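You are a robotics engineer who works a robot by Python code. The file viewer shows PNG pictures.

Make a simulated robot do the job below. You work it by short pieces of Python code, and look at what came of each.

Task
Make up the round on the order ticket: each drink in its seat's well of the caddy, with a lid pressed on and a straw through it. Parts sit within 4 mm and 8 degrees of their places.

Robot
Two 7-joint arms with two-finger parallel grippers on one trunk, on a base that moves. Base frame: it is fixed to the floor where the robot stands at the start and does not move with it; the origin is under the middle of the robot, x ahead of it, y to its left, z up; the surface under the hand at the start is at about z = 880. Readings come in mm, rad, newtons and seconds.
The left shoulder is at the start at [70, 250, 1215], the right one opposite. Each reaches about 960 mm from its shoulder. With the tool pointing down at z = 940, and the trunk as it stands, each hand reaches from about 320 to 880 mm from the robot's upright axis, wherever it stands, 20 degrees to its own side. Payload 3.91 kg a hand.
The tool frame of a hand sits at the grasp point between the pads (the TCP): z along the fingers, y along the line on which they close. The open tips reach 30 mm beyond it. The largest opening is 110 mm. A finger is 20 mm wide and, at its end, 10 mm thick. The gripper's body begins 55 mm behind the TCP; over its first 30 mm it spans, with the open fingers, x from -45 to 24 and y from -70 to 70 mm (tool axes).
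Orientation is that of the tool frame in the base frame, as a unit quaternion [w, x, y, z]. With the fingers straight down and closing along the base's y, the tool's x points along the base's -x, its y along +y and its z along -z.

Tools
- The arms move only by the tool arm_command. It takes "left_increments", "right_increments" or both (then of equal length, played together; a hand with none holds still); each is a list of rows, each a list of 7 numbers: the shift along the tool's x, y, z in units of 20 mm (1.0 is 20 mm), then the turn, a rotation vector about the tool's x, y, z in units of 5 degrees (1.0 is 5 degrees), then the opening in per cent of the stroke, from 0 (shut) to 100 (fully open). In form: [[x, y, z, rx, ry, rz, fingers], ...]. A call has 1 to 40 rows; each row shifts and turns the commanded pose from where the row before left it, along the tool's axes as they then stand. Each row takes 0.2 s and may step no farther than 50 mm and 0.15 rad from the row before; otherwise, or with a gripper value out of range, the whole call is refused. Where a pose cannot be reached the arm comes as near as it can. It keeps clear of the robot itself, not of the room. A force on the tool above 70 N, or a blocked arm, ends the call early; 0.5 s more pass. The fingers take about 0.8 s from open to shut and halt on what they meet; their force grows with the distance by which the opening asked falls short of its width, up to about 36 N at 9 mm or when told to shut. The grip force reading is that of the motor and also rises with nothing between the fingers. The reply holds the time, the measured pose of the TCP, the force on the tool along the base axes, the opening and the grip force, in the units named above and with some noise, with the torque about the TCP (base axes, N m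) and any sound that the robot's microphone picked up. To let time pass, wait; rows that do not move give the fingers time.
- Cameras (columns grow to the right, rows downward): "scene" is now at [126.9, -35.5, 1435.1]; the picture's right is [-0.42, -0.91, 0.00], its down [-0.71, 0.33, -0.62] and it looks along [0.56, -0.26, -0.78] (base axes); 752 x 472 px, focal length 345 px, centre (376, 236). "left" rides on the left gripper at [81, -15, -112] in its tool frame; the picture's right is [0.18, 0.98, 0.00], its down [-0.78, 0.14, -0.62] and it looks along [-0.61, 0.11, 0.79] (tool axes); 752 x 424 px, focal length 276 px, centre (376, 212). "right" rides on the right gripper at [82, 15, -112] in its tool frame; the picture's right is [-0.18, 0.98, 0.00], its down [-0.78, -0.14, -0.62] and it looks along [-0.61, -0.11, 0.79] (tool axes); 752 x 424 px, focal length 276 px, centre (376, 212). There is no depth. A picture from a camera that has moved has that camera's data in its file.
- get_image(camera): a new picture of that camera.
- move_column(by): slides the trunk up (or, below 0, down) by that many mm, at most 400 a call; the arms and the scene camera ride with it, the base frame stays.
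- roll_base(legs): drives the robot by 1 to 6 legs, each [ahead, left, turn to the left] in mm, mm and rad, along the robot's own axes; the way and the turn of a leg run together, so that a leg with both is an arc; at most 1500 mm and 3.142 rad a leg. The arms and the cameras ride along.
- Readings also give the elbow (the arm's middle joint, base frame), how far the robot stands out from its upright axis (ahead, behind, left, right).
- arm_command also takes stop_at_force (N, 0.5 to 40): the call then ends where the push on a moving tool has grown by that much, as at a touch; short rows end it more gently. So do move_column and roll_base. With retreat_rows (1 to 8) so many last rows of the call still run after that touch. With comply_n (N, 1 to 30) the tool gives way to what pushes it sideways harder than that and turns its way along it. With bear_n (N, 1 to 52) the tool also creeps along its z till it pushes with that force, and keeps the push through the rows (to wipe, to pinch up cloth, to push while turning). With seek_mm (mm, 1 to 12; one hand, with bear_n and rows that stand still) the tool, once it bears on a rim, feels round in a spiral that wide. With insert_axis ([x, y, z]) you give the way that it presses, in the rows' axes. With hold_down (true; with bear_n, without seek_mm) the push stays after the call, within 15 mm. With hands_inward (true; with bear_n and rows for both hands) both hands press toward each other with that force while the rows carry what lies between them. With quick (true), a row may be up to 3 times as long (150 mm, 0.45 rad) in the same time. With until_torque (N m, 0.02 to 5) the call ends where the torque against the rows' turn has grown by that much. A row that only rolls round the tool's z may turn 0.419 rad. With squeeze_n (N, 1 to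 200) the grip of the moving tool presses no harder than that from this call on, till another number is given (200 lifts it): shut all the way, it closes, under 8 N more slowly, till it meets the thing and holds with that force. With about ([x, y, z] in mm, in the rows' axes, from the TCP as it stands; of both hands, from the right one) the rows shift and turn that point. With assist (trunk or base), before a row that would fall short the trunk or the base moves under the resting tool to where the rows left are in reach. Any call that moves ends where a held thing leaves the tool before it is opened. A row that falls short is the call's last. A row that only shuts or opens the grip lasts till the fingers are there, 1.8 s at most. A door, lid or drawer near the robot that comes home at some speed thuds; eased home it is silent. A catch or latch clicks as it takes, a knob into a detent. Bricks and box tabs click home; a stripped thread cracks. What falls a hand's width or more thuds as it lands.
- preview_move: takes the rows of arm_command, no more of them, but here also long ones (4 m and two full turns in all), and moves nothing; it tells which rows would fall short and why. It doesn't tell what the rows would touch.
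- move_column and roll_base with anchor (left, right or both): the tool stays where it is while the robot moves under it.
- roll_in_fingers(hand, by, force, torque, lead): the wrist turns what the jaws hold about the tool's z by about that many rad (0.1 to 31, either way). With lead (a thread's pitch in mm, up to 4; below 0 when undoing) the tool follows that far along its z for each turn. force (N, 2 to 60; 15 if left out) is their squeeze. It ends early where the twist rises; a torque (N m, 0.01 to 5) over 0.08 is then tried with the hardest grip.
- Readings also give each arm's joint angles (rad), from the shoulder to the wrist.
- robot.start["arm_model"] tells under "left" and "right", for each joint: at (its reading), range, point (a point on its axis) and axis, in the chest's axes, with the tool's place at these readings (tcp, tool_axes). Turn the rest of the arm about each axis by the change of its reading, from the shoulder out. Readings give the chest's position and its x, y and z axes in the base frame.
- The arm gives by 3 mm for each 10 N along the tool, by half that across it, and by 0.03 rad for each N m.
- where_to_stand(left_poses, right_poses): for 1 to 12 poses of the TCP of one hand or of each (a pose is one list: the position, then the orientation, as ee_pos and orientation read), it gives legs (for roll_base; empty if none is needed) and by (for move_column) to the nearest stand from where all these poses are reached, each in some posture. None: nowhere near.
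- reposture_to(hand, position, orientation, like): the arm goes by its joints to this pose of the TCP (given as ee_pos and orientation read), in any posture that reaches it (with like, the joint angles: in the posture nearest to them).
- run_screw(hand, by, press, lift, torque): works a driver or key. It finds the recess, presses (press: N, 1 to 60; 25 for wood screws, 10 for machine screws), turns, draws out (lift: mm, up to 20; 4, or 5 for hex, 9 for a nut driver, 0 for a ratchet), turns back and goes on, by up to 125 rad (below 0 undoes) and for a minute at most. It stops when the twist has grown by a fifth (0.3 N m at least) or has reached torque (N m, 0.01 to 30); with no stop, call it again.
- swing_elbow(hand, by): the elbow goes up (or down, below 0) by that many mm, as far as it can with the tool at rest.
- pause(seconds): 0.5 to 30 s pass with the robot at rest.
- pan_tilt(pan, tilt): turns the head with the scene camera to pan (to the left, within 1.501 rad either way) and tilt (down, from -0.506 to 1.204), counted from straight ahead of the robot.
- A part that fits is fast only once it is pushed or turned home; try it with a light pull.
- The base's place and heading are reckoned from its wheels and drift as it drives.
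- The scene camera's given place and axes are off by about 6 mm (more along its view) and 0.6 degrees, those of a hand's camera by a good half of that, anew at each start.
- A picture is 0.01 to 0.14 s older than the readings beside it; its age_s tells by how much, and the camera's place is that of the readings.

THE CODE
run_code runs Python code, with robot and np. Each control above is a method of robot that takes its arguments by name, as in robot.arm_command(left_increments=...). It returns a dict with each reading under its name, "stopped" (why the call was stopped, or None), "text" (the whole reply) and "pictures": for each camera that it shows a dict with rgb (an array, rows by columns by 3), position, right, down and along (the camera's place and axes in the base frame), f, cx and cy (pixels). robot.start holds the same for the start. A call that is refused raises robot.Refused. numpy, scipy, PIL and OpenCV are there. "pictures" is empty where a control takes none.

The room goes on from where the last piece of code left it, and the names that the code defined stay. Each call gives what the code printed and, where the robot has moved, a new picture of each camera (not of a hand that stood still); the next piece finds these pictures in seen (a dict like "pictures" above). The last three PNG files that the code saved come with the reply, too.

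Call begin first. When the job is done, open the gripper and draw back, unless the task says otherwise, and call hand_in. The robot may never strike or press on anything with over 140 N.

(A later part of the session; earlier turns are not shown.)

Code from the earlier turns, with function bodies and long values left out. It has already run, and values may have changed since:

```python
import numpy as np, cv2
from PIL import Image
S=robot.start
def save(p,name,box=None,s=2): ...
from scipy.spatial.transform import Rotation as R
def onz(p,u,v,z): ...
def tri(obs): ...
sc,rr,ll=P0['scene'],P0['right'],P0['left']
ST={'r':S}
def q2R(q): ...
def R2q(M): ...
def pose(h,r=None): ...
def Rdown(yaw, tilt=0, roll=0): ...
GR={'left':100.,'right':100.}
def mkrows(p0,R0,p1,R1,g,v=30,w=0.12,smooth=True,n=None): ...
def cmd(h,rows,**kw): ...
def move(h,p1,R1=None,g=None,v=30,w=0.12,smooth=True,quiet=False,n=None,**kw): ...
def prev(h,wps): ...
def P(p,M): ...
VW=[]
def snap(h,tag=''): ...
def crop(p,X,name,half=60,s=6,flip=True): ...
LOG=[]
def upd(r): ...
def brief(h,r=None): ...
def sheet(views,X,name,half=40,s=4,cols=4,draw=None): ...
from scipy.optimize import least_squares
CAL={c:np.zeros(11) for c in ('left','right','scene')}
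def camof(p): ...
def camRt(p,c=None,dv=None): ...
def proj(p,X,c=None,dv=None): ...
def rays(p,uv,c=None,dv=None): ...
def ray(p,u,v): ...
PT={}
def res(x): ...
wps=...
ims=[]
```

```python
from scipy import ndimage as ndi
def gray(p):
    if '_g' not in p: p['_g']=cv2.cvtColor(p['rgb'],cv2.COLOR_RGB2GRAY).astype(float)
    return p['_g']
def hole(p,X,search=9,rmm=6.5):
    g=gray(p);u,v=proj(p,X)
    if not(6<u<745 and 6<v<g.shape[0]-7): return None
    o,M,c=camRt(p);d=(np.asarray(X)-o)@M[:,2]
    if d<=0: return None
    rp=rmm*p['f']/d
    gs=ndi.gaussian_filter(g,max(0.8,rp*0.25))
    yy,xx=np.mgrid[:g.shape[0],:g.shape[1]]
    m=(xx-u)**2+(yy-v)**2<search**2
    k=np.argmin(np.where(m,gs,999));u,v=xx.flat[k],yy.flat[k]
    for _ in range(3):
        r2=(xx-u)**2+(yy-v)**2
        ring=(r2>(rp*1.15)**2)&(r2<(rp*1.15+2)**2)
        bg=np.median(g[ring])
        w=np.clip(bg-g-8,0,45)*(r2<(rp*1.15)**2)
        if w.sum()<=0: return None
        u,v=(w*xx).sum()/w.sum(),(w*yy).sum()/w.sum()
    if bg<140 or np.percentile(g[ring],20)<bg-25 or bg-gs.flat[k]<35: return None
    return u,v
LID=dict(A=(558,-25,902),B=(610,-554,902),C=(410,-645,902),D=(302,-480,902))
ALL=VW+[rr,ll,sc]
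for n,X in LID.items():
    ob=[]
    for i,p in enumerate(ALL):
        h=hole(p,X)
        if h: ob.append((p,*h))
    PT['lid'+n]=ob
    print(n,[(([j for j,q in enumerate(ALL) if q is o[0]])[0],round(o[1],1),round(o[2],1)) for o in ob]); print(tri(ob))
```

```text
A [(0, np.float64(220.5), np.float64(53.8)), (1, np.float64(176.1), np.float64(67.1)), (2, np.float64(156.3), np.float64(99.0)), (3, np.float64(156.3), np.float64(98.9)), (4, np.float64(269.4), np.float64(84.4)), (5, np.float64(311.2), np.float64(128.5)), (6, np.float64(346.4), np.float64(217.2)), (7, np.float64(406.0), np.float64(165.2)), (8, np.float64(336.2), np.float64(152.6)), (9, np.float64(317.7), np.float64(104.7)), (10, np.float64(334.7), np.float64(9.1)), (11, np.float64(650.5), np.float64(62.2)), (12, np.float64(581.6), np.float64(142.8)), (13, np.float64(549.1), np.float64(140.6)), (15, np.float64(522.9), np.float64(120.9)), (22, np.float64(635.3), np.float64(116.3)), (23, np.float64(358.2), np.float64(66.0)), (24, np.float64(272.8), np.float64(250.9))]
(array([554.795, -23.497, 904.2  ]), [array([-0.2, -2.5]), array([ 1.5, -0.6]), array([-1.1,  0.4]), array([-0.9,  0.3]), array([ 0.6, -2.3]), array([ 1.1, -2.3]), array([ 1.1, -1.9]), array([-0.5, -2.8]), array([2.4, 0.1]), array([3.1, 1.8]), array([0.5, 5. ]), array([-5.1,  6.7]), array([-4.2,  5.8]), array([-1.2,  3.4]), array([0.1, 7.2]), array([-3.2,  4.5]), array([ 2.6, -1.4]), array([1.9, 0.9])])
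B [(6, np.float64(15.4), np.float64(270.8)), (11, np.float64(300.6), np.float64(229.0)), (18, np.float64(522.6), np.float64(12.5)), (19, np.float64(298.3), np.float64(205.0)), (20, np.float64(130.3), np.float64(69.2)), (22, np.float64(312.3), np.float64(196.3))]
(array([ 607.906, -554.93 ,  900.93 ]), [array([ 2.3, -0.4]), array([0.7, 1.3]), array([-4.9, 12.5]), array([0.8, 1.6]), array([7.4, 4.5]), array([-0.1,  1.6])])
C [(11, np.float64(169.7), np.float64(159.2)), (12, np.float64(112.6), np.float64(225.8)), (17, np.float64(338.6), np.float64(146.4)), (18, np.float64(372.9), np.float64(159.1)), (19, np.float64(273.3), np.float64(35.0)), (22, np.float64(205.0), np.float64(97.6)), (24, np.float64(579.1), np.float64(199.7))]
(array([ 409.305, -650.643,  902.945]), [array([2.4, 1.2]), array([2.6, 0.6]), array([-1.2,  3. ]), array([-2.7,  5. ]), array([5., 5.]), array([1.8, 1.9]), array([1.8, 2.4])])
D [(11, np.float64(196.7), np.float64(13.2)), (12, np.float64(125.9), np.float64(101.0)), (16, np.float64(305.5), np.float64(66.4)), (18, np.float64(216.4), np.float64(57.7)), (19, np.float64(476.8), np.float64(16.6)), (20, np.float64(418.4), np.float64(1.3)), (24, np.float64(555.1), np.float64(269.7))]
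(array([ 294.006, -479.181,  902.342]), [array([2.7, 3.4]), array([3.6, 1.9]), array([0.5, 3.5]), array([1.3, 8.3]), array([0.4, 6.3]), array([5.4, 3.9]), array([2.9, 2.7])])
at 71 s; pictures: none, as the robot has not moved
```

```python
PT['cadBR']=[(VW[12],206,92.5),(VW[16],394.5,57),(VW[19],516,93.5),(VW[20],419.5,99.5),(sc,503.5,272)]
PT['tBR']+= [(VW[13],319,201),(VW[15],247,129.5),(VW[21],214,122)]
PT['tBL']+=[(VW[16],732,179)]
def BA(PT,free=(0,1,2,3,4,5,6,7),cams=('left','right','scene')):
    names=list(PT);views=[]
    for n in names:
        for p,u,v in PT[n]:
            if not any(p is q for q in views): views.append(p)
    idx={id(p):i for i,p in enumerate(views)}
    nf=len(free);o1=nf*len(cams);o2=o1+3*len(names)
    sig=np.array([3,3,3,.006,.006,.006,.01,.02,.01,1,1])[list(free)]
    def unpack(x):
        C={}
        for j,cn in enumerate(cams):
            c=np.zeros(11);c[list(free)]=x[j*nf:(j+1)*nf];C[cn]=c
        return C
    def res(x):
        C=unpack(x);out=[]
        for i,n in enumerate(names):
            for p,u,v in PT[n]:
                k=idx[id(p)]
                out+=list((proj(p,x[o1+3*i:o1+3*i+3],C[p['cam']],x[o2+6*k:o2+6*k+6])-[u,v])/(0.4 if n.startswith('lid') else 0.9))
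        return np.r_[out,np.concatenate([x[j*nf:(j+1)*nf]/sig/(2 if cn=='scene' else 1) for j,cn in enumerate(cams)]),(x[o2:].reshape(-1,6)/[.3,.3,.3,.0015,.0015,.0015]).ravel()]
    x0=np.r_[np.concatenate([CAL[c][list(free)] for c in cams]),np.concatenate([tri(PT[n])[0] for n in names]),np.zeros(6*len(views))]
    s=least_squares(res,x0,x_scale='jac',loss='soft_l1',f_scale=1.5,max_nfev=30)
    C=unpack(s.x)
    print('cost',s.cost)
    for c in cams: print(c,np.round(C[c],4).tolist())
    for i,n in enumerate(names): print(n,s.x[o1+3*i:o1+3*i+3])
    return C,s
C,s=BA(PT,(0,1,2,3,4,5))
C,s=BA(PT,(0,1,2,3,4,5,6,7))
CAL.update(C)
for n in PT: print(n,tri(PT[n]))
```

```text
cost 64.74102683717511
left [1.5748, -0.3988, -5.5986, 0.0057, -0.0073, 0.0031, 0.0, 0.0, 0.0, 0.0, 0.0]
right [2.4765, 4.1342, 9.436, 0.0009, -0.0068, 0.0047, 0.0, 0.0, 0.0, 0.0, 0.0]
scene [4.6463, -0.2555, 4.3486, -0.0014, -0.001, 0.0036, 0.0, 0.0, 0.0, 0.0, 0.0]
lidA [557.973 -25.516 902.491]
cadBL [438.661  52.314 907.501]
cadFL [319.855  80.712 911.511]
tBL [655.969 -16.276 885.276]
tBR [ 586.38  -307.578  883.927]
tTR [ 702.22  -336.189 1093.192]
lidB [ 608.358 -554.189  901.33 ]
lidC [ 412.464 -649.975  903.294]
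lidD [ 298.958 -478.537  902.859]
cadBR [ 330.539 -388.426  903.789]
cost 60.56008553014162
left [0.5022, -0.6809, -3.7756, 0.0051, -0.0041, 0.0033, -0.0056, -0.0023, 0.0, 0.0, 0.0]
right [2.1135, 4.4534, 5.632, 0.0013, -0.0058, 0.0047, 0.0073, 0.0052, 0.0, 0.0, 0.0]
scene [2.4943, -0.1688, -0.034, -0.0013, 0.0027, 0.0038, 0.0014, 0.0269, 0.0, 0.0, 0.0]
lidA [558.028 -25.38  902.388]
cadBL [438.586  52.304 907.403]
cadFL [319.602  80.55  911.656]
tBL [656.335 -16.277 884.561]
tBR [ 586.672 -308.126  883.418]
tTR [ 701.807 -335.63  1093.41 ]
lidB [ 608.415 -553.858  901.566]
lidC [ 412.692 -650.327  902.484]
lidD [ 298.78  -478.491  903.195]
cadBR [ 330.145 -388.584  904.535]
lidA (array([558.055, -25.522, 902.22 ]), [array([-0.7, -0.7]), array([1.4, 1. ]), array([-0.9, -0.1]), array([-0.7, -0.1]), array([-0.4, -0.6]), array([ 0.3, -0.2]), array([-0.3, -0.4]), array([ 0.3, -1. ]), array([-0.5,  0.6]), array([ 0.1, -0.3]), array([0.5, 0. ]), array([0.1, 0. ]), array([-1. ,  1.9]), array([ 0.2, -1.4]), array([-0.2,  0.2]), array([ 1.3, -0.2]), array([0.7, 1. ]), array([ 0.1, -0. ])])
cadBL (array([438.643,  52.061, 907.988]), [array([-1.2, -0.7]), array([-0.2, -0.3]), array([-0.5,  0.3]), array([0.1, 0.7]), array([-0.7, -0.2])])
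cadFL (array([319.594,  80.824, 911.485]), [array([-0.3, -0.7]), array([-0.1,  1.5]), array([-0.5, -0.9]), array([0.2, 0.6])])
tBL (array([656.102, -16.58 , 884.478]), [array([1.6, 0.9]), array([0. , 0.9]), array([-0.8,  1.7]), array([ 0.3, -0.3]), array([-0.1, -0.6]), array([-0.3, -0.3]), array([ 0.6, -0.8]), array([-2.2, -0.4])])
tBR (array([ 586.522, -307.927,  884.367]), [array([0.7, 0.9]), array([-0.9, -0.2]), array([-0.6, -1.3]), array([ 0.8, -0.7]), array([1.1, 1.3]), array([-1.3, -1.2])])
tTR (array([ 702.788, -337.958, 1092.752]), [array([-0.5, -0.3]), array([0.4, 0.2])])
lidB (array([ 608.738, -554.013,  901.419]), [array([-0.2,  0. ]), array([0.5, 0.2]), array([-0.5, -0. ]), array([-0.2,  0.1]), array([ 0.4, -0.3]), array([-0.2,  0. ])])
lidC (array([ 412.787, -651.041,  901.495]), [array([0.7, 0.1]), array([0.2, 0.7]), array([-0.2,  0. ]), array([-0.5, -0. ]), array([ 0.1, -0.1]), array([-0.4, -0.1]), array([0. , 0.3])])
lidD (array([ 298.662, -478.321,  902.923]), [array([ 0.5, -0.2]), array([0.4, 0.5]), array([0.5, 0.6]), array([-1.1, -0.9]), array([-0.2,  1.1]), array([ 1.1, -3.6]), array([-0.1, -0. ])])
cadBR (array([ 330.659, -387.603,  905.17 ]), [array([1.5, 1.5]), array([-4.7,  2.2]), array([2.1, 1. ]), array([0.3, 1.9]), array([-0.1,  1.4])])
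at 71 s; pictures: none, as the robot has not moved
```

```python
MASK={}
def mk(polys,shape=(424,752)):
    m=np.zeros(shape,np.uint8)
    for pl in polys: cv2.fillPoly(m,[np.array(pl,np.int32)],1)
    return cv2.dilate(m,np.ones((7,7),np.uint8))>0
BODY={'left':[(88,424),(92,400),(160,297),(146,275),(165,240),(180,225),(203,235),(553,276),(577,333),(628,424)],
      'right':[(60,424),(122,335),(165,266),(603,211),(628,235),(640,280),(640,295),(725,424)]}
FING={'left':[[(190,227),(236,172),(248,171),(264,148),(283,149),(283,185),(252,242)],[(458,205),(467,179),(483,181),(494,207),(506,213),(545,277),(480,270)]],
      'right':[[(182,266),(226,202),(241,196),(258,168),(274,166),(288,194),(256,256)],[(478,166),(479,130),(498,129),(516,151),(535,152),(594,213),(515,226)]]}
for h in BODY: MASK[h]=mk([BODY[h]]+FING[h])
def circ(c,r,th): return np.asarray(c,float)+r*np.stack([np.cos(th),np.sin(th),0*th],-1)
def edges(p,c,r,kind,k=4,N=72,side=None,thr=6,mask=None,chan=None):
    # kind: 'ridge', 'in' (inside brighter), 'out' (outside brighter), 'any'
    th=np.linspace(0,2*np.pi,N,endpoint=False)
    o,M,_=camRt(p)
    X=circ(c,r,th)
    if ((X-o)@M[:,2]).min()<20: return np.zeros((0,2))
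    uv=proj(p,X);t=proj(p,circ(c,r,th+0.01))-uv;t/=np.linalg.norm(t,axis=1,keepdims=True)
    n=np.stack([t[:,1],-t[:,0]],1);n*=np.sign(((uv-proj(p,c))*n).sum(1))[:,None]
    g=gray(p) if chan is None else chan(p);H,W=g.shape;s=np.arange(-k-2,k+2.01,0.25);out=[]
    m=mask if mask is not None else p.get('mask',MASK.get(p['cam']))
    for i in range(N):
        if side is not None:
            dd=(o-X[i])[:2];cs=dd@[np.cos(th[i]),np.sin(th[i])]/np.linalg.norm(o-X[i])
            if not side(cs): continue
        q=uv[i]+s[:,None]*n[i]
        if q.min()<1 or q[:,0].max()>W-2 or q[:,1].max()>H-2: continue
        if m is not None and m[q[:,1].astype(int),q[:,0].astype(int)].any(): continue
        pr=np.mean([ndi.map_coordinates(g,[(q+a*t[i])[:,1],(q+a*t[i])[:,0]],order=1,mode='nearest') for a in(-1,0,1)],0)
        if kind=='ridge': sc_=-ndi.gaussian_filter1d(pr,4.5,order=2)*16*3
        else:
            d=ndi.gaussian_filter1d(pr,2.5,order=1)*4
            sc_={'in':-d,'out':d,'any':np.abs(d)}[kind]
        j=8+np.argmax(sc_[8:-8])
        if sc_[j]<thr or j in(8,len(s)-9): continue
        dj=0.5*(sc_[j-1]-sc_[j+1])/(sc_[j-1]-2*sc_[j]+sc_[j+1])
        out.append(uv[i]+(s[j]+dj*0.25)*n[i])
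    return np.array(out).reshape(-1,2)
def cres(p,uv,c,r,cal=None,dv=None):
    o,d=rays(p,uv,cal,dv);X=o+d*((c[2]-o[2])/d[:,2:3])
    th=np.arctan2(X[:,1]-c[1],X[:,0]-c[0])
    a=proj(p,circ(c,r,th),cal,dv);t=proj(p,circ(c,r,th+0.01),cal,dv)-a;t/=np.linalg.norm(t,axis=1,keepdims=True)
    return (uv-a)[:,0]*t[:,1]-(uv-a)[:,1]*t[:,0]
def fitc(views,c,r,kind,fix=(),ks=(6,4,2.5),quiet=False,minn=8,**kw):
    x=np.r_[c,r].astype(float);fr=[i for i in range(4) if i not in fix]
    for k in ks:
        E=[(p,edges(p,x[:3],x[3],kind,k,**kw)) for p in views];E=[(p,e) for p,e in E if len(e)>=minn]
        if not E: print('no edges');return x,E
        def f(y):
            z=x.copy();z[fr]=y
            return np.concatenate([cres(p,e,z[:3],z[3]) for p,e in E])
        s=least_squares(f,x[fr],loss='cauchy',f_scale=0.8);x[fr]=s.x
    if not quiet: print(np.round(x,1),'n',len(s.fun),'views',len(E),'med res %.2f'%np.median(np.abs(s.fun)))
    return x,E
HV=VW+[rr,ll]
OBJ={}
for n,c in dict(green=(505,-203,968),orange=(560,-371,968),red=(532,-692,968),blue=(726,109,968)).items():
    print(n,end=' ');OBJ[n]=fitc(HV,c,37,'ridge',ks=(8,5,3,2.5))
print('brown',end=' ');OBJ['brown']=fitc(VW[3:],(594,92,968),37,'ridge',ks=(8,5,3,2.5))
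for n,c in dict(w1=(372,11,910),w2=(346,-96,910),w3=(320,-203,910),w4=(294,-310,910)).items():
    print(n,end=' ');OBJ[n]=fitc(HV,c,36,'any',ks=(5,3,2.5),thr=3)
for n in 'ABCD':
    X=tri(PT['lid'+n])[0]
    print(n,'knob',end=' ');OBJ['k'+n]=fitc(HV,X+[0,0,1],23,'in',ks=(4,2.5),thr=3)
    print(n,'disc',end=' ');OBJ['d'+n]=fitc(HV,X+[0,0,-12],45,'in',ks=(4,2.5),thr=3)
```

```text
green [ 510.4 -205.   965.8   38.2] n 362 views 13 med res 1.04
orange [ 564.9 -375.4  965.7   44.7] n 554 views 11 med res 0.33
red [ 539.3 -696.   963.5   45.1] n 287 views 7 med res 0.23
blue [743.6 111.3 964.2  44.6] n 640 views 12 med res 0.43
brown [604.8  89.7 964.8  44.6] n 562 views 12 med res 0.31
w1 [371.3   6.4 913.3  38.5] n 397 views 6 med res 0.58
w2 [ 345.5 -100.1  913.6   38.8] n 344 views 6 med res 0.73
w3 [ 317.7 -206.7  911.8   38. ] n 349 views 7 med res 0.92
w4 [ 292.4 -313.4  911.7   37.7] n 335 views 8 med res 0.70
A knob [558.3 -25.1 902.6  24.8] n 1145 views 19 med res 0.39
A disc [558.4 -25.1 890.5  47.9] n 1190 views 19 med res 0.39
B knob [ 609.  -553.3  903.1   24.9] n 396 views 10 med res 0.29
B disc [ 608.9 -553.2  891.1   48. ] n 466 views 11 med res 0.31
C knob [ 412.9 -651.5  900.9   25.1] n 379 views 7 med res 0.28
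C disc [ 412.9 -651.2  889.2   48.3] n 450 views 8 med res 0.26
D knob [ 298.1 -479.2  901.5   25. ] n 318 views 6 med res 0.35
D disc [ 298.1 -479.3  889.6   48.3] n 353 views 8 med res 0.38
at 71 s; pictures: none, as the robot has not moved
```

```python
print('green',end=' ');OBJ['green']=fitc(HV,(512,-206,965),44.6,'ridge',ks=(8,5,3,2.5))
TH=np.linspace(0,2*np.pi,60,endpoint=False)
def dr(*cs): return lambda p: np.vstack([proj(p,circ(c[:3],c[3],TH)) for c in cs])
sheet([6,7,8,9,10],OBJ['w1'][0][:3],'a.png',55,5,3,dr(OBJ['w1'][0]))
g=OBJ['green'][0]
sheet([5,12,13,14,15,16],g[:3]-[0,0,30],'b.png',85,3,3,dr(g,(g[0],g[1],881,31)))
w=OBJ['w4'][0]
sheet([12,19,20,21,10,6],w[:3],'c.png',55,5,3,dr(w))
```

```text
green [ 518.5 -206.6  964.8   45. ] n 646 views 14 med res 0.63
at 71 s; pictures: a.png, b.png, c.png
```

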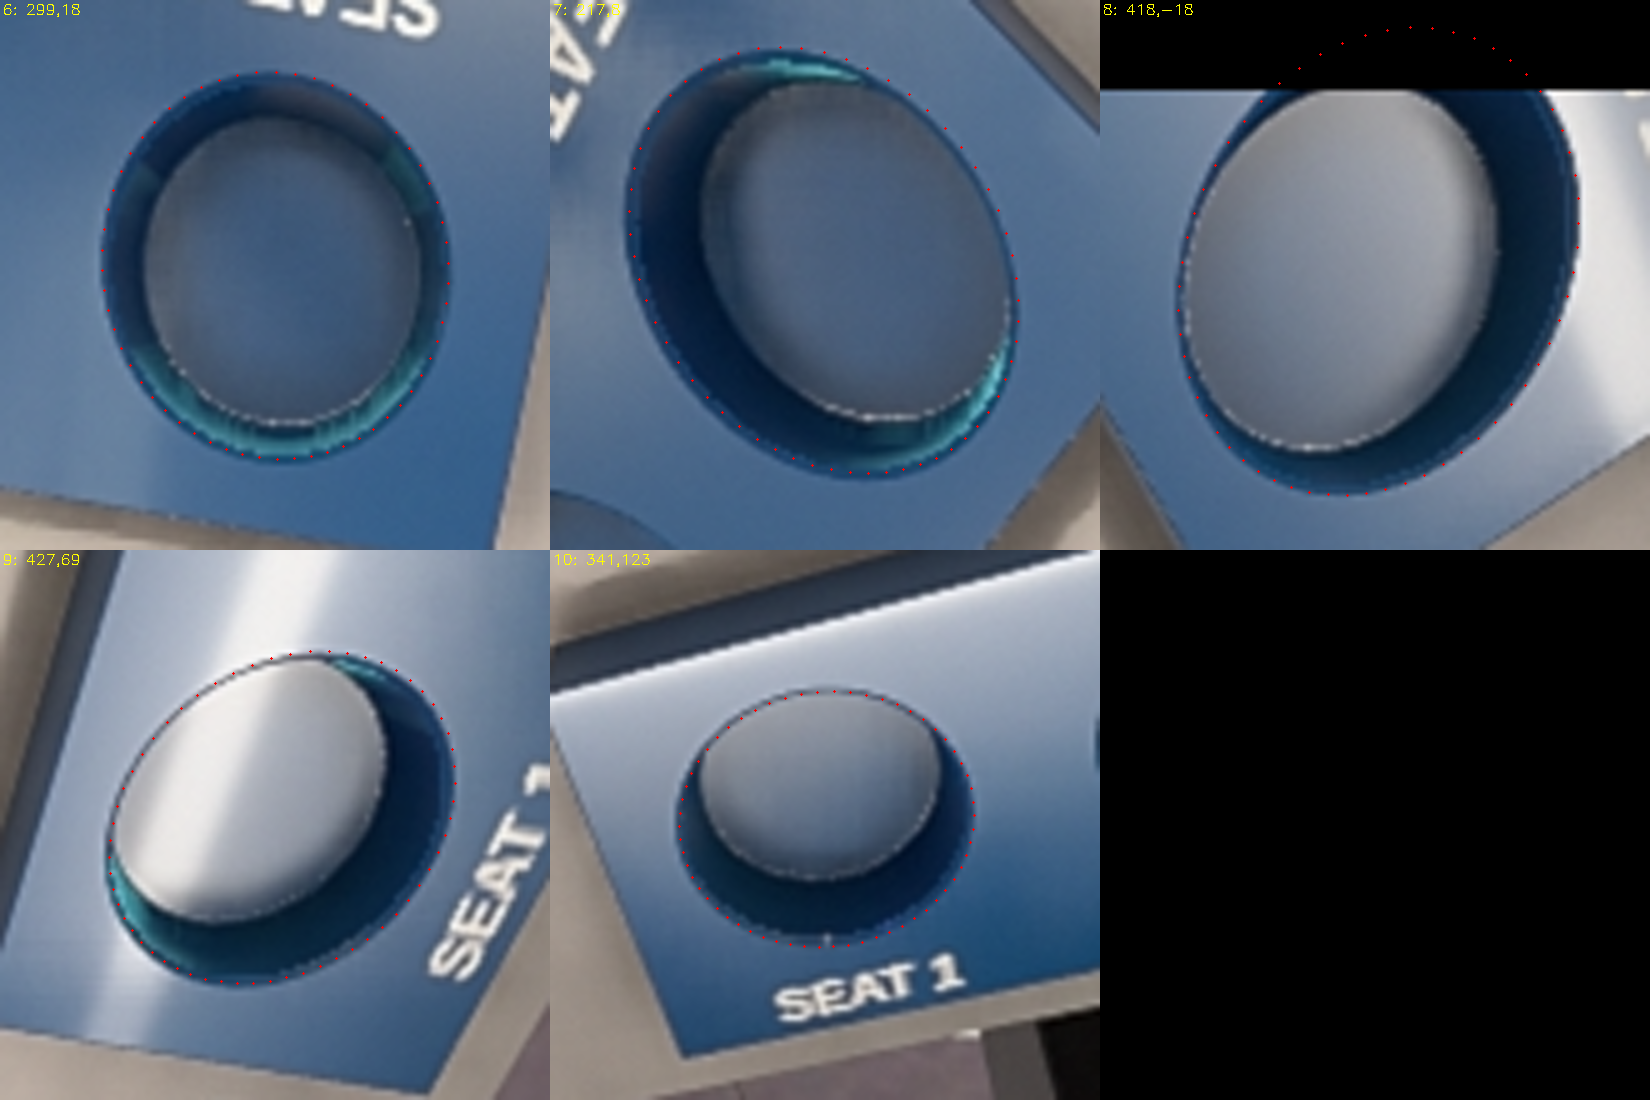

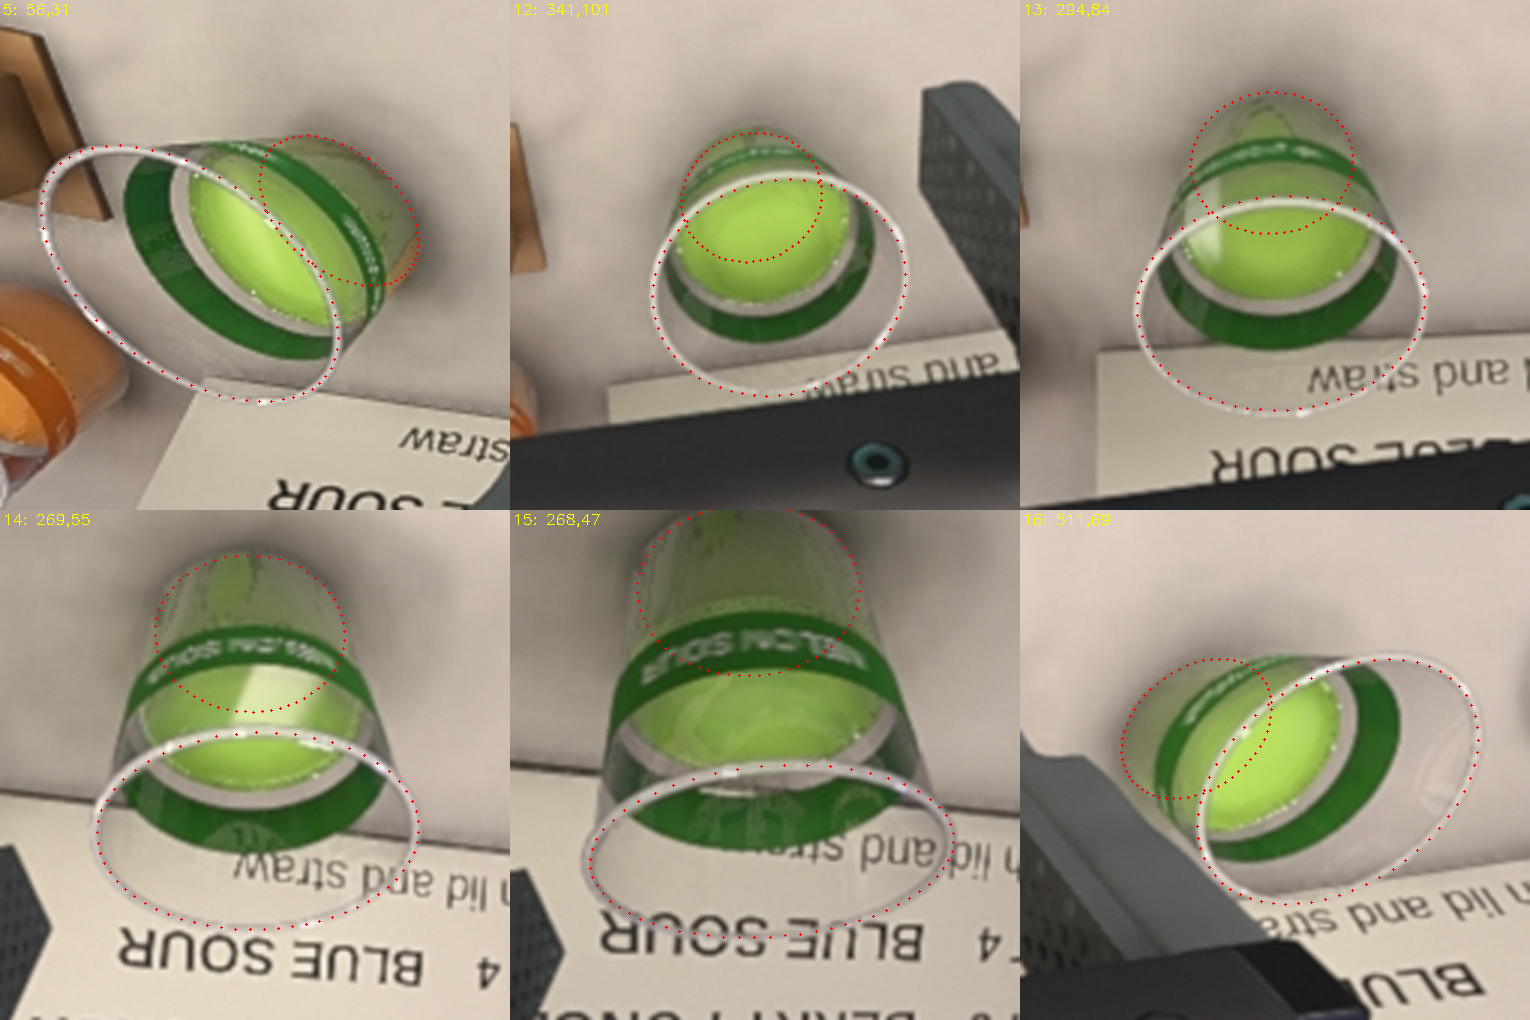

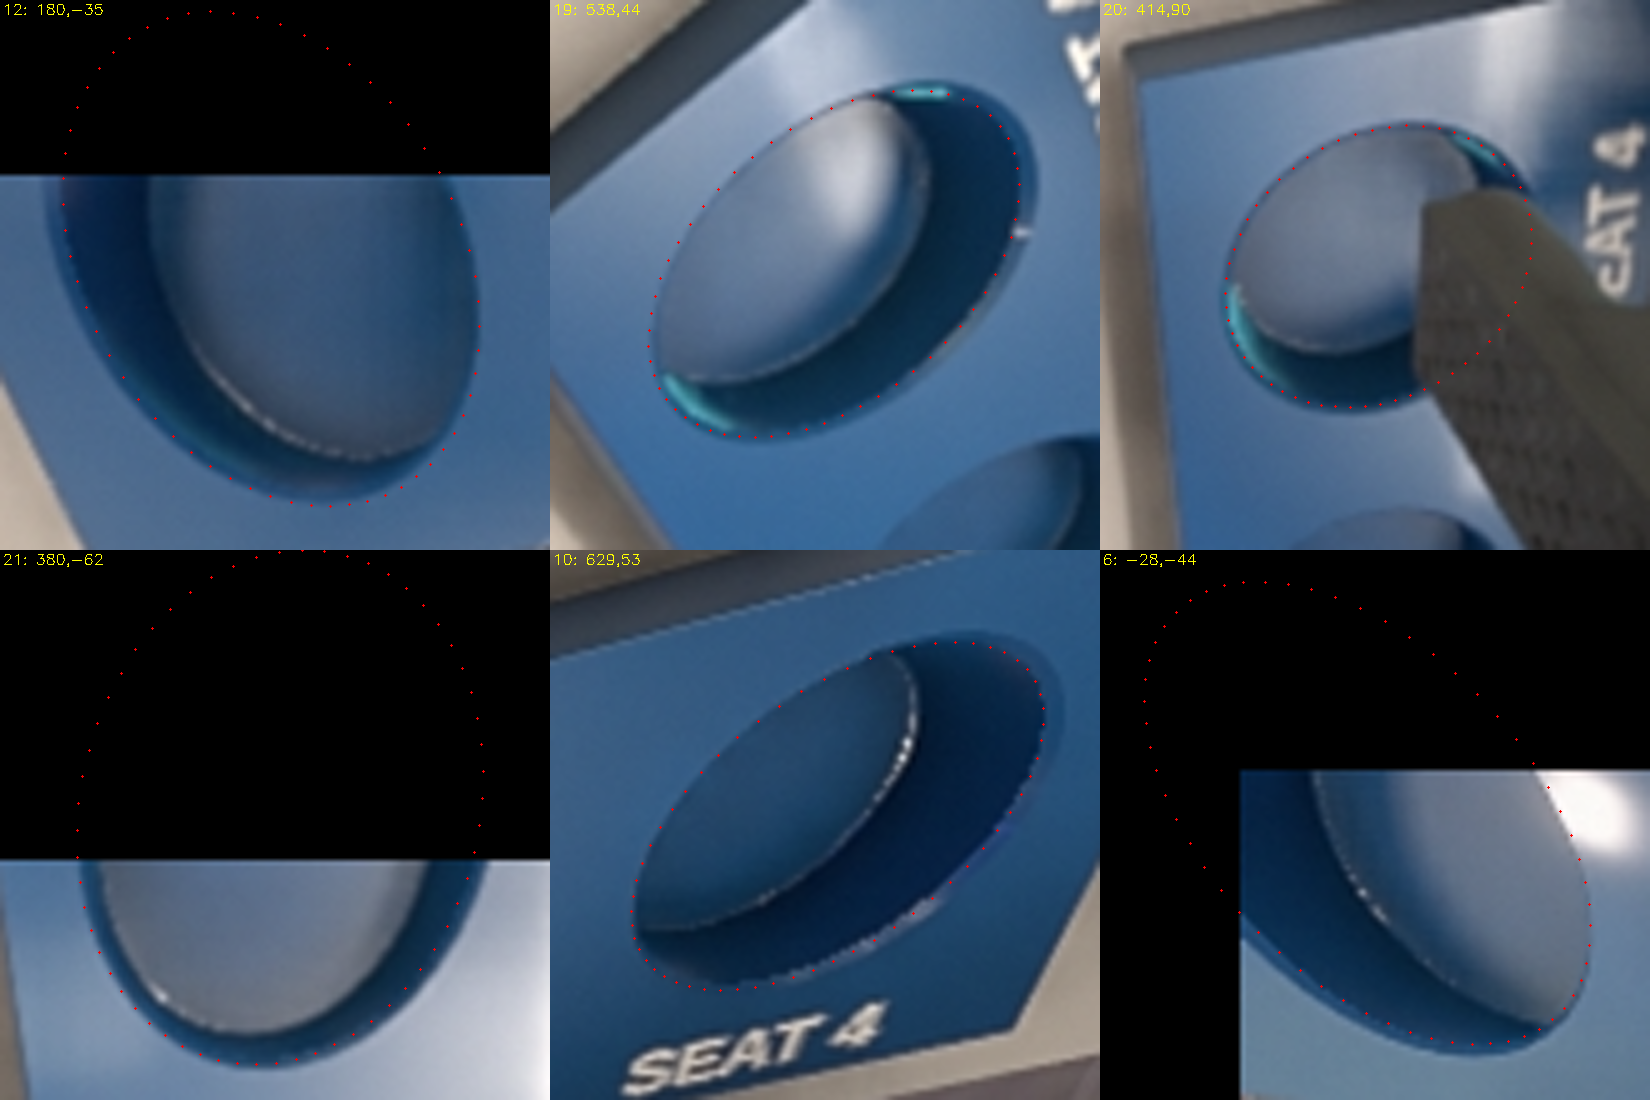

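```python
W={1:np.array([371.3,6.4]),2:np.array([345.0,-100.3]),3:np.array([318.5,-207.0]),4:np.array([292.1,-313.8])}
def err(h,p,M):
    p0,R0=pose(h); return np.asarray(p,float)-p0, R.from_matrix(M@R0.T).as_rotvec()
def fine(h,p,M,tol=0.7,atol=0.005,it=4,quiet=False):
    for i in range(it):
        e,a=err(h,p,M)
        if np.linalg.norm(e)<tol and np.linalg.norm(a)<atol: break
        r=move(h,p,M,n=2,quiet=True)
        if r['stopped']: break
    e,a=err(h,p,M)
    if not quiet: print('fine',i,'err',np.round(e,1),np.round(a,4))
def rest(t=0.5): return upd(robot.pause(seconds=t))
def go(h,p,M,v=20,w=0.1,**kw):
    r=move(h,p,M,v=v,w=w,quiet=True,**kw)
    if not r['stopped']: fine(h,p,M)
    brief(h); return r
g=OBJ['green'][0]
M=Rdown(20)
prev('right',[((g[0],g[1],1100),M),((g[0],g[1],960),M),((g[0],g[1],1060),M),((*W[1],1060),Rdown(76)),((*W[1],962),Rdown(76))])
move('right',(g[0]-20,g[1]+10,1130),M,v=20)
go('right',(g[0],g[1],1050),M,v=15)
rest()
ps=[snap('right') for _ in range(3)]
for p in ps:
    print(p['position'],p['along'],p['age_s']); fitc([p],g[:3],45,'ridge',fix=(2,),ks=(8,5,3,2.5))
```

```text
right hand would fall short: row 4, 5 (row 4: joint 1, 2 at its end (1 is at the shoulder); short by 127.0 mm and 0.471 rad; another posture of the arm reaches the last pose; with assist the robot looks for a place from which the rows are in reach)
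right t 74.5 p [ 498.4 -196.  1129. ] z [-0.   -0.01 -1.  ] yaw 19.9 F [-0.4  0.1 -0.4] T [ 0.04  0.04 -0.04] open 110.1 gf 0.0 stopped None
    q [-0.752  2.47   0.855  2.032  2.082 -1.22   0.689] elb [299.5, -484.1, 1440.4] chest [4.8, 1.0, 1214.1] []
fine 3 err [ 0.4 -1.5 -2.3] [ 0.     0.    -0.001]
right t 79.3 p [ 518.1 -205.1 1052.3] z [ 0.  0. -1.] yaw 20.0 F [ 0.1 -0.5 -0.5] T [0.   0.02 0.  ] open 110.1 gf 0.0 stopped None
    q [-0.89   2.485  0.789  2.011  1.951 -1.091  0.7  ] elb [333.2, -480.3, 1407.9] chest [4.9, 1.0, 1214.3] []
view 22 right 
view 23 right 
view 24 right 
[ 437.1 -219.4 1164.2] [ 0.606  0.103 -0.789] 0.032
[ 517.4 -206.9  964.8   45. ] n 72 views 1 med res 0.10
[ 437.1 -219.4 1164.2] [ 0.606  0.103 -0.789] 0.032
[ 517.4 -206.9  964.8   45. ] n 72 views 1 med res 0.09
[ 437.1 -219.4 1164.2] [ 0.606  0.103 -0.789] 0.032
[ 517.4 -206.9  964.8   45. ] n 72 views 1 med res 0.09
at 80 s; pictures: scene, right
```

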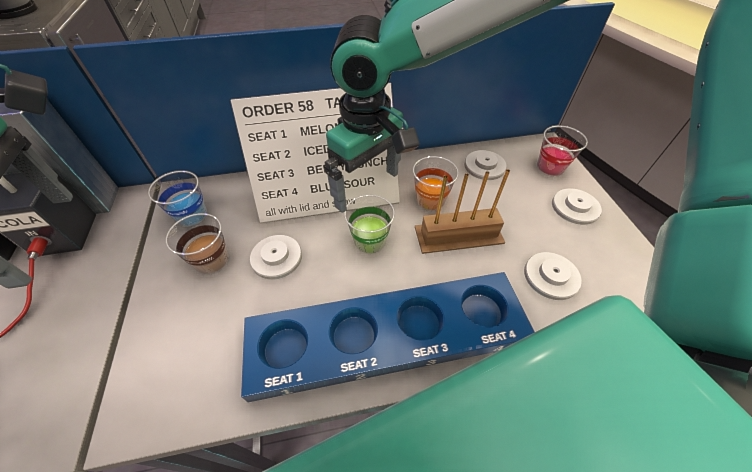

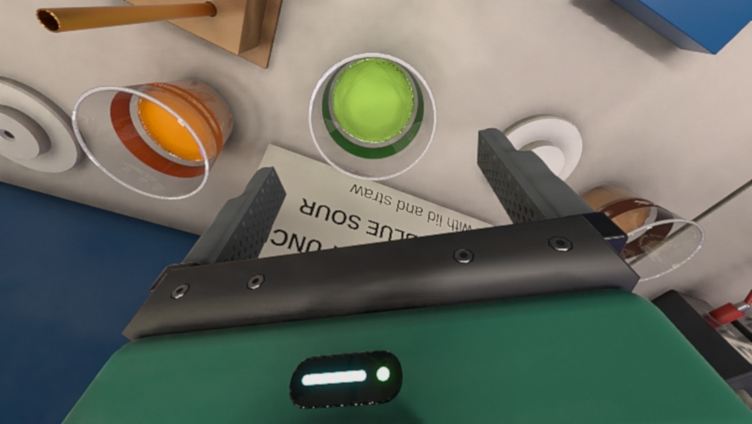

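```python
for l in LOG[-8:]: print(l['clock'],l['right_ee_pos'],l['right_joint angles'],l['chest position'])
AM=S['arm_model']
def fk(h,q,r=None,chest=None):
    m=AM[h];r=r or ST['r']
    T=np.eye(4);pts=[]
    for i in range(7):
        a=np.array(m['axis'][i]);a/=np.linalg.norm(a);p=np.array(m['point'][i])
        pts.append(T[:3,:3]@p+T[:3,3])
        Ri=R.from_rotvec(a*(q[i]-m['at'][i])).as_matrix()
        Ti=np.eye(4);Ti[:3,:3]=Ri;Ti[:3,3]=p-Ri@p
        T=T@Ti
    C=np.array(r['chest axes']).T;c=np.array(r['chest position'] if chest is None else chest)
    return c+C@(T[:3,:3]@m['tcp']+T[:3,3]), C@T[:3,:3]@np.array(m['tool_axes']).T, c+np.array(pts)@C.T
for l in LOG[::5]:
    if 'right_joint angles' in l:
        print(fk('right',l['right_joint angles'],l)[0]-l['right_ee_pos'],fk('left',l['left_joint angles'],l)[0]-l['left_ee_pos'])
def ik(h,p,M,q0,chest=None,wq=0.5):
    rg=np.array(AM[h]['range']);mid=rg.mean(1);half=(rg[:,1]-rg[:,0])/2
    def f(q):
        pp,MM,_=fk(h,q,chest=chest)
        return np.r_[pp-p,200*R.from_matrix(MM@M.T).as_rotvec(),wq*((q-mid)/half)**4,0.05*(q-q0)]
    s=least_squares(f,np.clip(q0,rg[:,0]+1e-3,rg[:,1]-1e-3),bounds=(rg[:,0],rg[:,1]))
    return s.x,np.linalg.norm(s.fun[:6]),np.minimum(s.x-rg[:,0],rg[:,1]-s.x).min()
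rng=np.random.default_rng(0)
rg=np.array(AM['right']['range'])
for tgt in [(371,6,962),(292,-314,962)]:
  for k in range(12):
    q,e,mg=ik('right',np.array(tgt,float),Rdown(76),rng.uniform(rg[:,0],rg[:,1]))
    if e<1: print(tgt,q,round(mg,2),fk('right',q)[2][3])
```

```text
71.0 [380.4, -250.9, 1129.3] [-0.515, 2.281, 0.73, 2.368, 2.054, -1.286, -0.192] [4.0, -0.4, 1213.2]
74.5 [498.4, -196.0, 1129.0] [-0.752, 2.47, 0.855, 2.032, 2.082, -1.22, 0.689] [4.8, 1.0, 1214.1]
76.6 [520.2, -209.4, 1051.6] [-0.892, 2.478, 0.787, 2.009, 1.946, -1.091, 0.695] [5.0, 0.9, 1214.3]
77.3 [518.8, -204.2, 1049.7] [-0.894, 2.485, 0.787, 2.012, 1.946, -1.086, 0.703] [5.0, 1.0, 1214.3]
78.0 [517.6, -206.9, 1050.5] [-0.892, 2.48, 0.785, 2.016, 1.944, -1.086, 0.703] [4.9, 0.9, 1214.3]
78.5 [517.9, -207.8, 1047.6] [-0.895, 2.478, 0.787, 2.011, 1.953, -1.089, 0.693] [5.0, 0.8, 1214.3]
79.3 [518.1, -205.1, 1052.3] [-0.89, 2.485, 0.789, 2.011, 1.951, -1.091, 0.7] [4.9, 1.0, 1214.3]
79.8 [518.2, -205.1, 1052.3] [-0.89, 2.485, 0.789, 2.011, 1.953, -1.091, 0.7] [4.9, 0.9, 1214.3]
[-4.108  0.003  1.736] [-5.271  1.253  2.968]
[-4.157  0.704  1.842] [-3.189  1.954  1.943]
[-3.675  0.583  0.578] [-4.588  0.859  2.322]
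[-4.671  2.926  2.472] [-4.116  1.405  2.756]
[-3.242  2.436  2.812] [-3.988  2.561  2.765]
[-3.538  3.643  2.105] [-3.231  3.417  1.57 ]
[-3.256  2.515  2.479] [-3.013  3.523  1.714]
(371, 6, 962) [ 2.523 -0.388 -2.551  2.163 -0.247  0.271  2.744] 0.01 [ 296.551  -85.273 1503.325]
(371, 6, 962) [ 1.646  0.29  -1.824  2.163 -1.642  1.337 -2.595] 0.35 [ 458.896 -343.261 1239.106]
(371, 6, 962) [ 1.666  0.285 -1.842  2.163 -1.633  1.315 -2.594] 0.35 [ 458.829 -341.275 1246.779]
(371, 6, 962) [ 1.681  0.281 -1.856  2.163 -1.626  1.299 -2.593] 0.35 [ 458.699 -339.725 1252.4  ]
(371, 6, 962) [ 1.604  0.299 -1.787  2.163  1.48  -1.381  0.542] 0.35 [ 458.661 -346.787 1223.672]
(371, 6, 962) [ 1.611  0.298 -1.794  2.163  1.484 -1.373  0.543] 0.35 [ 458.741 -346.196 1226.429]
at 80 s; pictures: none, as the robot has not moved
```

```python
def step(h,d,n=1,rot=(0,0,0),extra=0,**kw):
    p0,R0=pose(h);dt=R0.T@np.asarray(d,float)/20/n;rt=R0.T@np.asarray(rot,float)/np.radians(5)/n
    return cmd(h,[[*map(float,dt),*map(float,rt),GR[h]]]*n+[[0,0,0,0,0,0,GR[h]]]*extra,**kw)
def show(h,tag=''):
    p,M=pose(h);print(tag,ST['r']['clock'],p,np.round(M[:2,2],4),ST['r'][h+'_joint angles'])
for i in range(3): step('right',(0,0,0));show('right','zero')
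for i in range(5): step('right',(0,-0.5,0));show('right','y-0.5')
for i in range(4): step('right',(0,0,-0.5));show('right','z-0.5')
for i in range(4): step('right',(0,0,2),n=2,extra=3);show('right','z+2 extra')
```

```text
zero 80.1 [ 518.2 -205.1 1052.3] [0. 0.] [-0.89, 2.485, 0.789, 2.011, 1.951, -1.091, 0.7]
zero 80.4 [ 518.2 -205.1 1052.3] [0. 0.] [-0.89, 2.484, 0.789, 2.011, 1.951, -1.091, 0.7]
zero 80.7 [ 518.2 -205.1 1052.3] [0. 0.] [-0.89, 2.484, 0.789, 2.011, 1.953, -1.091, 0.7]
y-0.5 81.2 [ 518.2 -204.9 1050.5] [0. 0.] [-0.892, 2.484, 0.789, 2.011, 1.95, -1.089, 0.7]
y-0.5 81.5 [ 518.1 -205.1 1050.5] [0. 0.] [-0.892, 2.484, 0.787, 2.012, 1.95, -1.089, 0.7]
y-0.5 82.1 [ 519.1 -208.4 1050.2] [0. 0.] [-0.892, 2.482, 0.785, 2.011, 1.95, -1.089, 0.698]
y-0.5 82.4 [ 518.8 -208.6 1050.3] [0. 0.] [-0.892, 2.48, 0.785, 2.011, 1.95, -1.089, 0.698]
y-0.5 82.9 [ 519.5 -206.6 1050.9] [0. 0.] [-0.892, 2.48, 0.785, 2.009, 1.95, -1.091, 0.695]
z-0.5 83.5 [ 520.8 -209.1 1050. ] [0. 0.] [-0.892, 2.478, 0.784, 2.009, 1.948, -1.089, 0.695]
z-0.5 84.1 [ 519.5 -209.3 1048.6] [0. 0.] [-0.894, 2.478, 0.784, 2.011, 1.946, -1.087, 0.695]
z-0.5 84.4 [ 519.4 -209.3 1048.6] [0. 0.] [-0.894, 2.478, 0.784, 2.011, 1.946, -1.087, 0.695]
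z-0.5 84.8 [ 519.9 -209.  1048.7] [0. 0.] [-0.895, 2.48, 0.784, 2.011, 1.944, -1.086, 0.696]
z+2 extra 85.9 [ 519.2 -207.4 1050. ] [0. 0.] [-0.89, 2.48, 0.785, 2.012, 1.95, -1.089, 0.696]
z+2 extra 87.0 [ 517.3 -208.1 1053.5] [0. 0.] [-0.885, 2.477, 0.785, 2.016, 1.951, -1.093, 0.696]
z+2 extra 88.1 [ 519.9 -207.3 1055.8] [0. 0.] [-0.883, 2.48, 0.789, 2.011, 1.957, -1.096, 0.693]
z+2 extra 89.2 [ 519.3 -207.4 1058.4] [0. 0.] [-0.88, 2.478, 0.789, 2.011, 1.96, -1.1, 0.691]
at 89 s; pictures: scene, right
```

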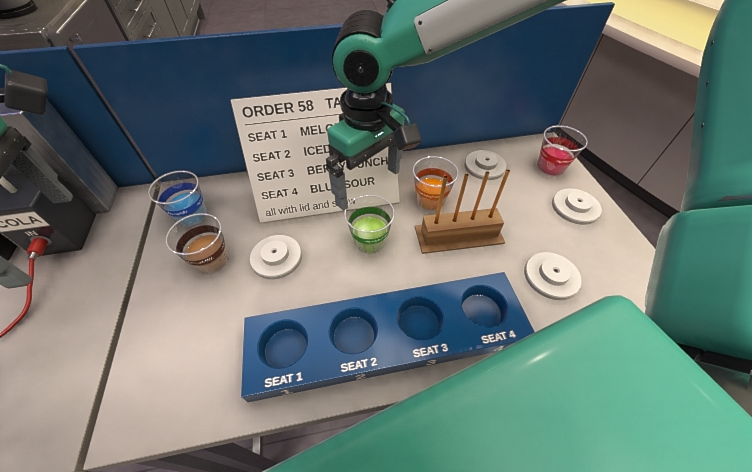

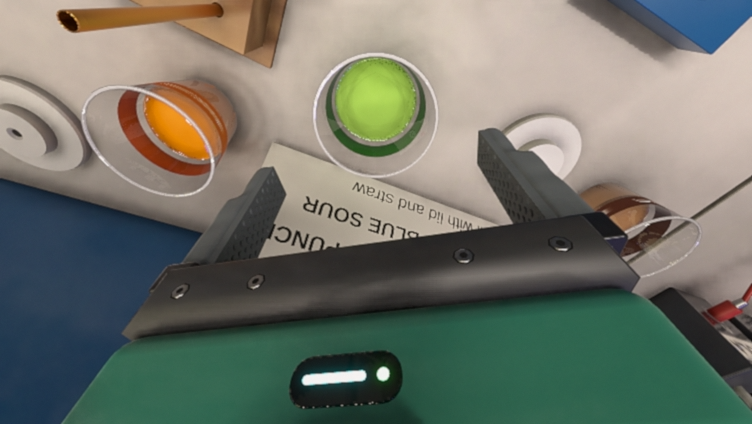

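```python
def snapq(h):
    r=robot.get_image(camera=h);p=dict(r['pictures'][h]);p['cam']=h;p['tag']=''
    if h!='scene': p['ee']=pose(h)
    return p
def fine(h,p,M,tol=0.8,atol=0.006,it=8,quiet=False,wz=0.5,gain=0.5):
    for i in range(it+1):
        e,a=err(h,p,M)
        if (np.linalg.norm(e*[1,1,wz])<tol and np.linalg.norm(a)<atol) or i==it: break
        k=gain if np.linalg.norm(e)<4 else 0.85
        r=step(h,e*k,rot=a*(0.7 if np.linalg.norm(a)>0.003 else 0),n=max(1,int(np.linalg.norm(e)/5)))
        if r['stopped']: break
    if not quiet: print('fine',i,'err',np.round(e,1),np.round(a,4))
for d in [(0,0,0),(0,2,0),(2,0,0),(0,-2,-2),(-2,0,0),(0,0,-2)]:
    step('right',d);rest();p=snapq('right');print(pose('right')[0],end=' ');fitc([p],g[:3],45,'ridge',fix=(2,),ks=(8,5,3,2.5))
fine('right',(g[0],g[1],1050),M)
```

```text
[ 519.3 -207.4 1058.3] [ 517.3 -206.3  964.8   45.2] n 72 views 1 med res 0.08
[ 518.4 -205.2 1056.6] [ 518.3 -206.5  964.8   45.1] n 72 views 1 med res 0.09
[ 520.9 -205.1 1056.5] [ 517.9 -207.4  964.8   44.9] n 72 views 1 med res 0.09
[ 521.9 -208.  1054.5] [ 517.6 -206.5  964.8   45.1] n 72 views 1 med res 0.08
[ 519.7 -207.9 1055.6] [ 517.  -206.3  964.8   44.9] n 72 views 1 med res 0.09
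[ 519.1 -208.5 1052.8] [ 517.3 -207.1  964.8   45. ] n 72 views 1 med res 0.09
fine 2 err [-0.2 -0.5 -0.6] [ 0.     0.    -0.001]
at 96 s; pictures: scene, right
```

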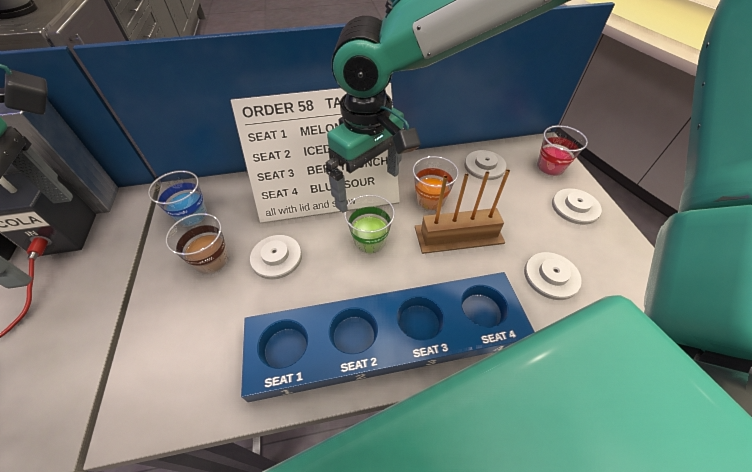

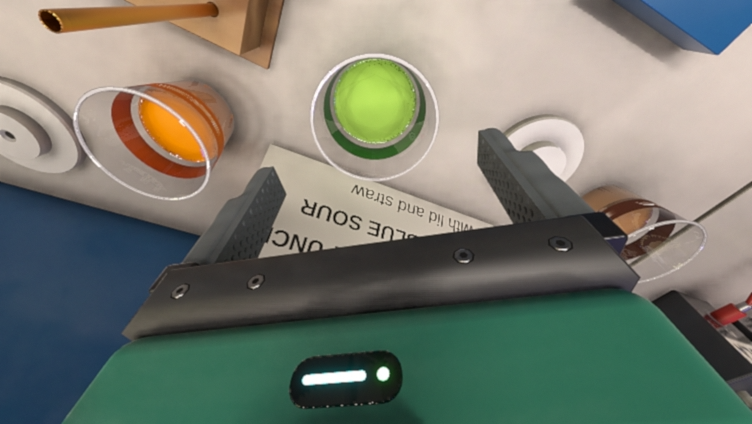

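```python
T={'green':(518,-207,960),'brown':(605,90,960),'blue':(744,111,960),'red':(539,-696,960),'lA':(558,-25,925),'lB':(609,-553,925),'lC':(413,-651,925),'lD':(298,-479,925),'s1':(466,-321,1040),'s4':(436,-426,1040)}
for k in W: T['w%d'%k]=(*W[k],963); T['w%dhi'%k]=(*W[k],1130)
qL=np.array([1.7,0.3,-1.5,1.8,-1.4,1.6,-0.3]);qR1=np.array([-0.5,2.2,0.7,2.2,2.0,-1.3,0]);qR2=np.array([1.6,0.5,-1.6,2.1,1.5,-1.5,0.5])
for n,t in T.items():
    s=n+': '
    for h,q0,tag in(('left',qL,'L'),('right',qR1,'R1'),('right',qR2,'R2')):
        q,e,mg=ik(h,np.array(t,float),Rdown(76),q0,wq=0.3)
        s+=f'| {tag} e{e:.0f} m{mg:.2f} {np.round(q,1)} '
    print(s)
```

```text
green: | L e0 m0.21 [ 1.5 -0.2 -1.7  1.3 -1.6  1.4 -0.4] | R1 e0 m0.06 [-1.1  2.5  0.8  2.   1.8 -1.  -0.2] | R2 e0 m0.52 [ 1.6  0.8 -1.7  2.   1.5 -1.4 -0.2] 
brown: | L e0 m0.62 [ 1.6  0.5 -1.8  1.6 -1.6  1.4 -0.7] | R1 e195 m0.00 [-1.2  2.6  1.   2.   1.7 -0.7 -0. ] | R2 e0 m0.46 [ 1.5  0.1 -1.7  1.3  1.6 -1.4 -0.1] 
blue: | L e0 m0.58 [ 1.5  0.3 -1.7  1.  -1.5  1.4 -1.1] | R1 e261 m0.00 [-1.2  2.6  1.   1.8  1.8 -0.6 -0.2] | R2 e0 m0.08 [ 1.5 -0.3 -1.5  0.3  1.5 -1.5 -0.7] 
red: | L e320 m0.00 [ 1.3 -0.4 -1.6  1.1 -1.9  0.7 -0.3] | R1 e0 m0.28 [-0.9  2.   0.3  1.2  2.1 -1.1 -1.5] | R2 e0 m0.56 [ 1.4  1.3 -1.5  1.2  1.6 -1.4 -1.4] 
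lA: | L e0 m0.63 [ 1.5  0.2 -1.8  1.6 -1.6  1.4 -0.5] | R1 e114 m0.00 [-1.2  2.6  0.9  2.   1.7 -0.7 -0.1] | R2 e0 m0.62 [ 1.5  0.4 -1.7  1.7  1.5 -1.4 -0. ] 
lB: | L e218 m0.00 [ 1.3 -0.4 -1.6  0.9 -1.9  0.9 -0.5] | R1 e0 m0.09 [-1.1  2.2  0.4  1.3  2.2 -0.9 -1.3] | R2 e0 m0.61 [ 1.4  1.2 -1.6  1.3  1.5 -1.4 -1.1] 
lC: | L e273 m0.00 [ 1.1 -0.4 -1.6  1.2 -2.   0.8 -0.2] | R1 e0 m0.48 [-0.5  1.3  0.5  1.7  1.4 -1.5 -1.3] | R2 e0 m0.74 [ 1.1  1.7 -1.4  1.7  1.6 -1.3 -1.3] 
lD: | L e145 m0.00 [ 1.1 -0.4 -1.6  1.4 -2.   1.2 -0. ] | R1 e0 m0.18 [-0.8  1.1  0.7  2.3  1.2 -1.7 -0.9] | R2 e0 m0.18 [ 0.9  1.8 -1.4  2.3  1.4 -1.1 -0.8] 
s1: | L e22 m0.00 [ 1.6 -0.4 -1.6  1.1 -1.5  1.5 -0.3] | R1 e0 m0.36 [-0.7  2.2  0.5  2.2  1.8 -1.1 -0.4] | R2 e0 m0.36 [ 1.7  1.2 -1.7  2.2  1.6 -1.5 -0.4] 
s4: | L e97 m0.00 [ 1.6 -0.4 -1.6  1.2 -1.6  1.2 -0.2] | R1 e0 m0.38 [-0.4  1.9  0.2  2.1  1.8 -1.2 -0.7] | R2 e0 m0.38 [ 1.6  1.5 -1.6  2.1  1.6 -1.6 -0.6] 
w1: | L e0 m0.34 [ 1.6  0.3 -1.8  2.2 -1.6  1.4  0. ] | R1 e99 m0.00 [-1.2  2.6  1.   2.4  1.6 -0.8  0.4] | R2 e0 m0.35 [ 1.6  0.3 -1.8  2.2  1.5 -1.4  0.5] 
w1hi: | L e0 m0.36 [ 2.   0.3 -1.7  2.1 -1.2  1.4 -0.1] | R1 e63 m0.00 [-1.2  2.6  1.5  2.3  1.9 -1.2  0.3] | R2 e0 m0.38 [ 2.   0.3 -1.6  2.1  1.9 -1.4  0.4] 
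w2: | L e0 m0.42 [ 1.6  0.  -1.8  2.  -1.6  1.4  0.2] | R1 e25 m0.00 [-1.2  2.6  0.9  2.4  1.5 -1.   0.4] | R2 e0 m0.11 [ 1.6  0.6 -1.8  2.4  1.4 -1.4  0.5] 
w2hi: | L e0 m0.45 [ 2.   0.1 -1.7  2.  -1.2  1.3  0. ] | R1 e0 m0.01 [-0.9  2.6  1.2  2.4  2.  -1.2  0.3] | R2 e0 m0.14 [ 2.   0.6 -1.7  2.4  2.  -1.4  0.4] 
w3: | L e0 m0.15 [ 1.5 -0.2 -1.7  1.7 -1.6  1.4  0.2] | R1 e14 m0.00 [-1.1  2.3  0.8  2.5  1.5 -1.1  0.3] | R2 e14 m0.00 [ 1.3  1.  -1.6  2.5  1.4 -1.6  0.2] 
w3hi: | L e0 m0.18 [ 2.  -0.2 -1.6  1.7 -1.1  1.4  0.1] | R1 e4 m0.00 [-0.8  2.2  1.1  2.5  2.  -1.4  0.1] | R2 e4 m0.00 [ 2.1  1.  -1.7  2.5  2.  -1.5  0.2] 
w4: | L e31 m0.00 [ 1.3 -0.4 -1.6  1.5 -1.8  1.6  0.1] | R1 e28 m0.00 [-0.7  2.   0.2  2.5  1.5 -1.  -0.2] | R2 e28 m0.00 [ 1.6  1.4 -1.9  2.5  1.4 -1.4 -0.2] 
w4hi: | L e28 m0.00 [ 2.  -0.4 -1.6  1.5 -1.2  1.3  0.1] | R1 e18 m0.00 [ 0.   2.   0.3  2.5  2.1 -1.4 -0.4] | R2 e18 m0.00 [ 2.3  1.4 -1.9  2.5  2.  -1.7 -0.2]
at 96 s; pictures: none, as the robot has not moved
```

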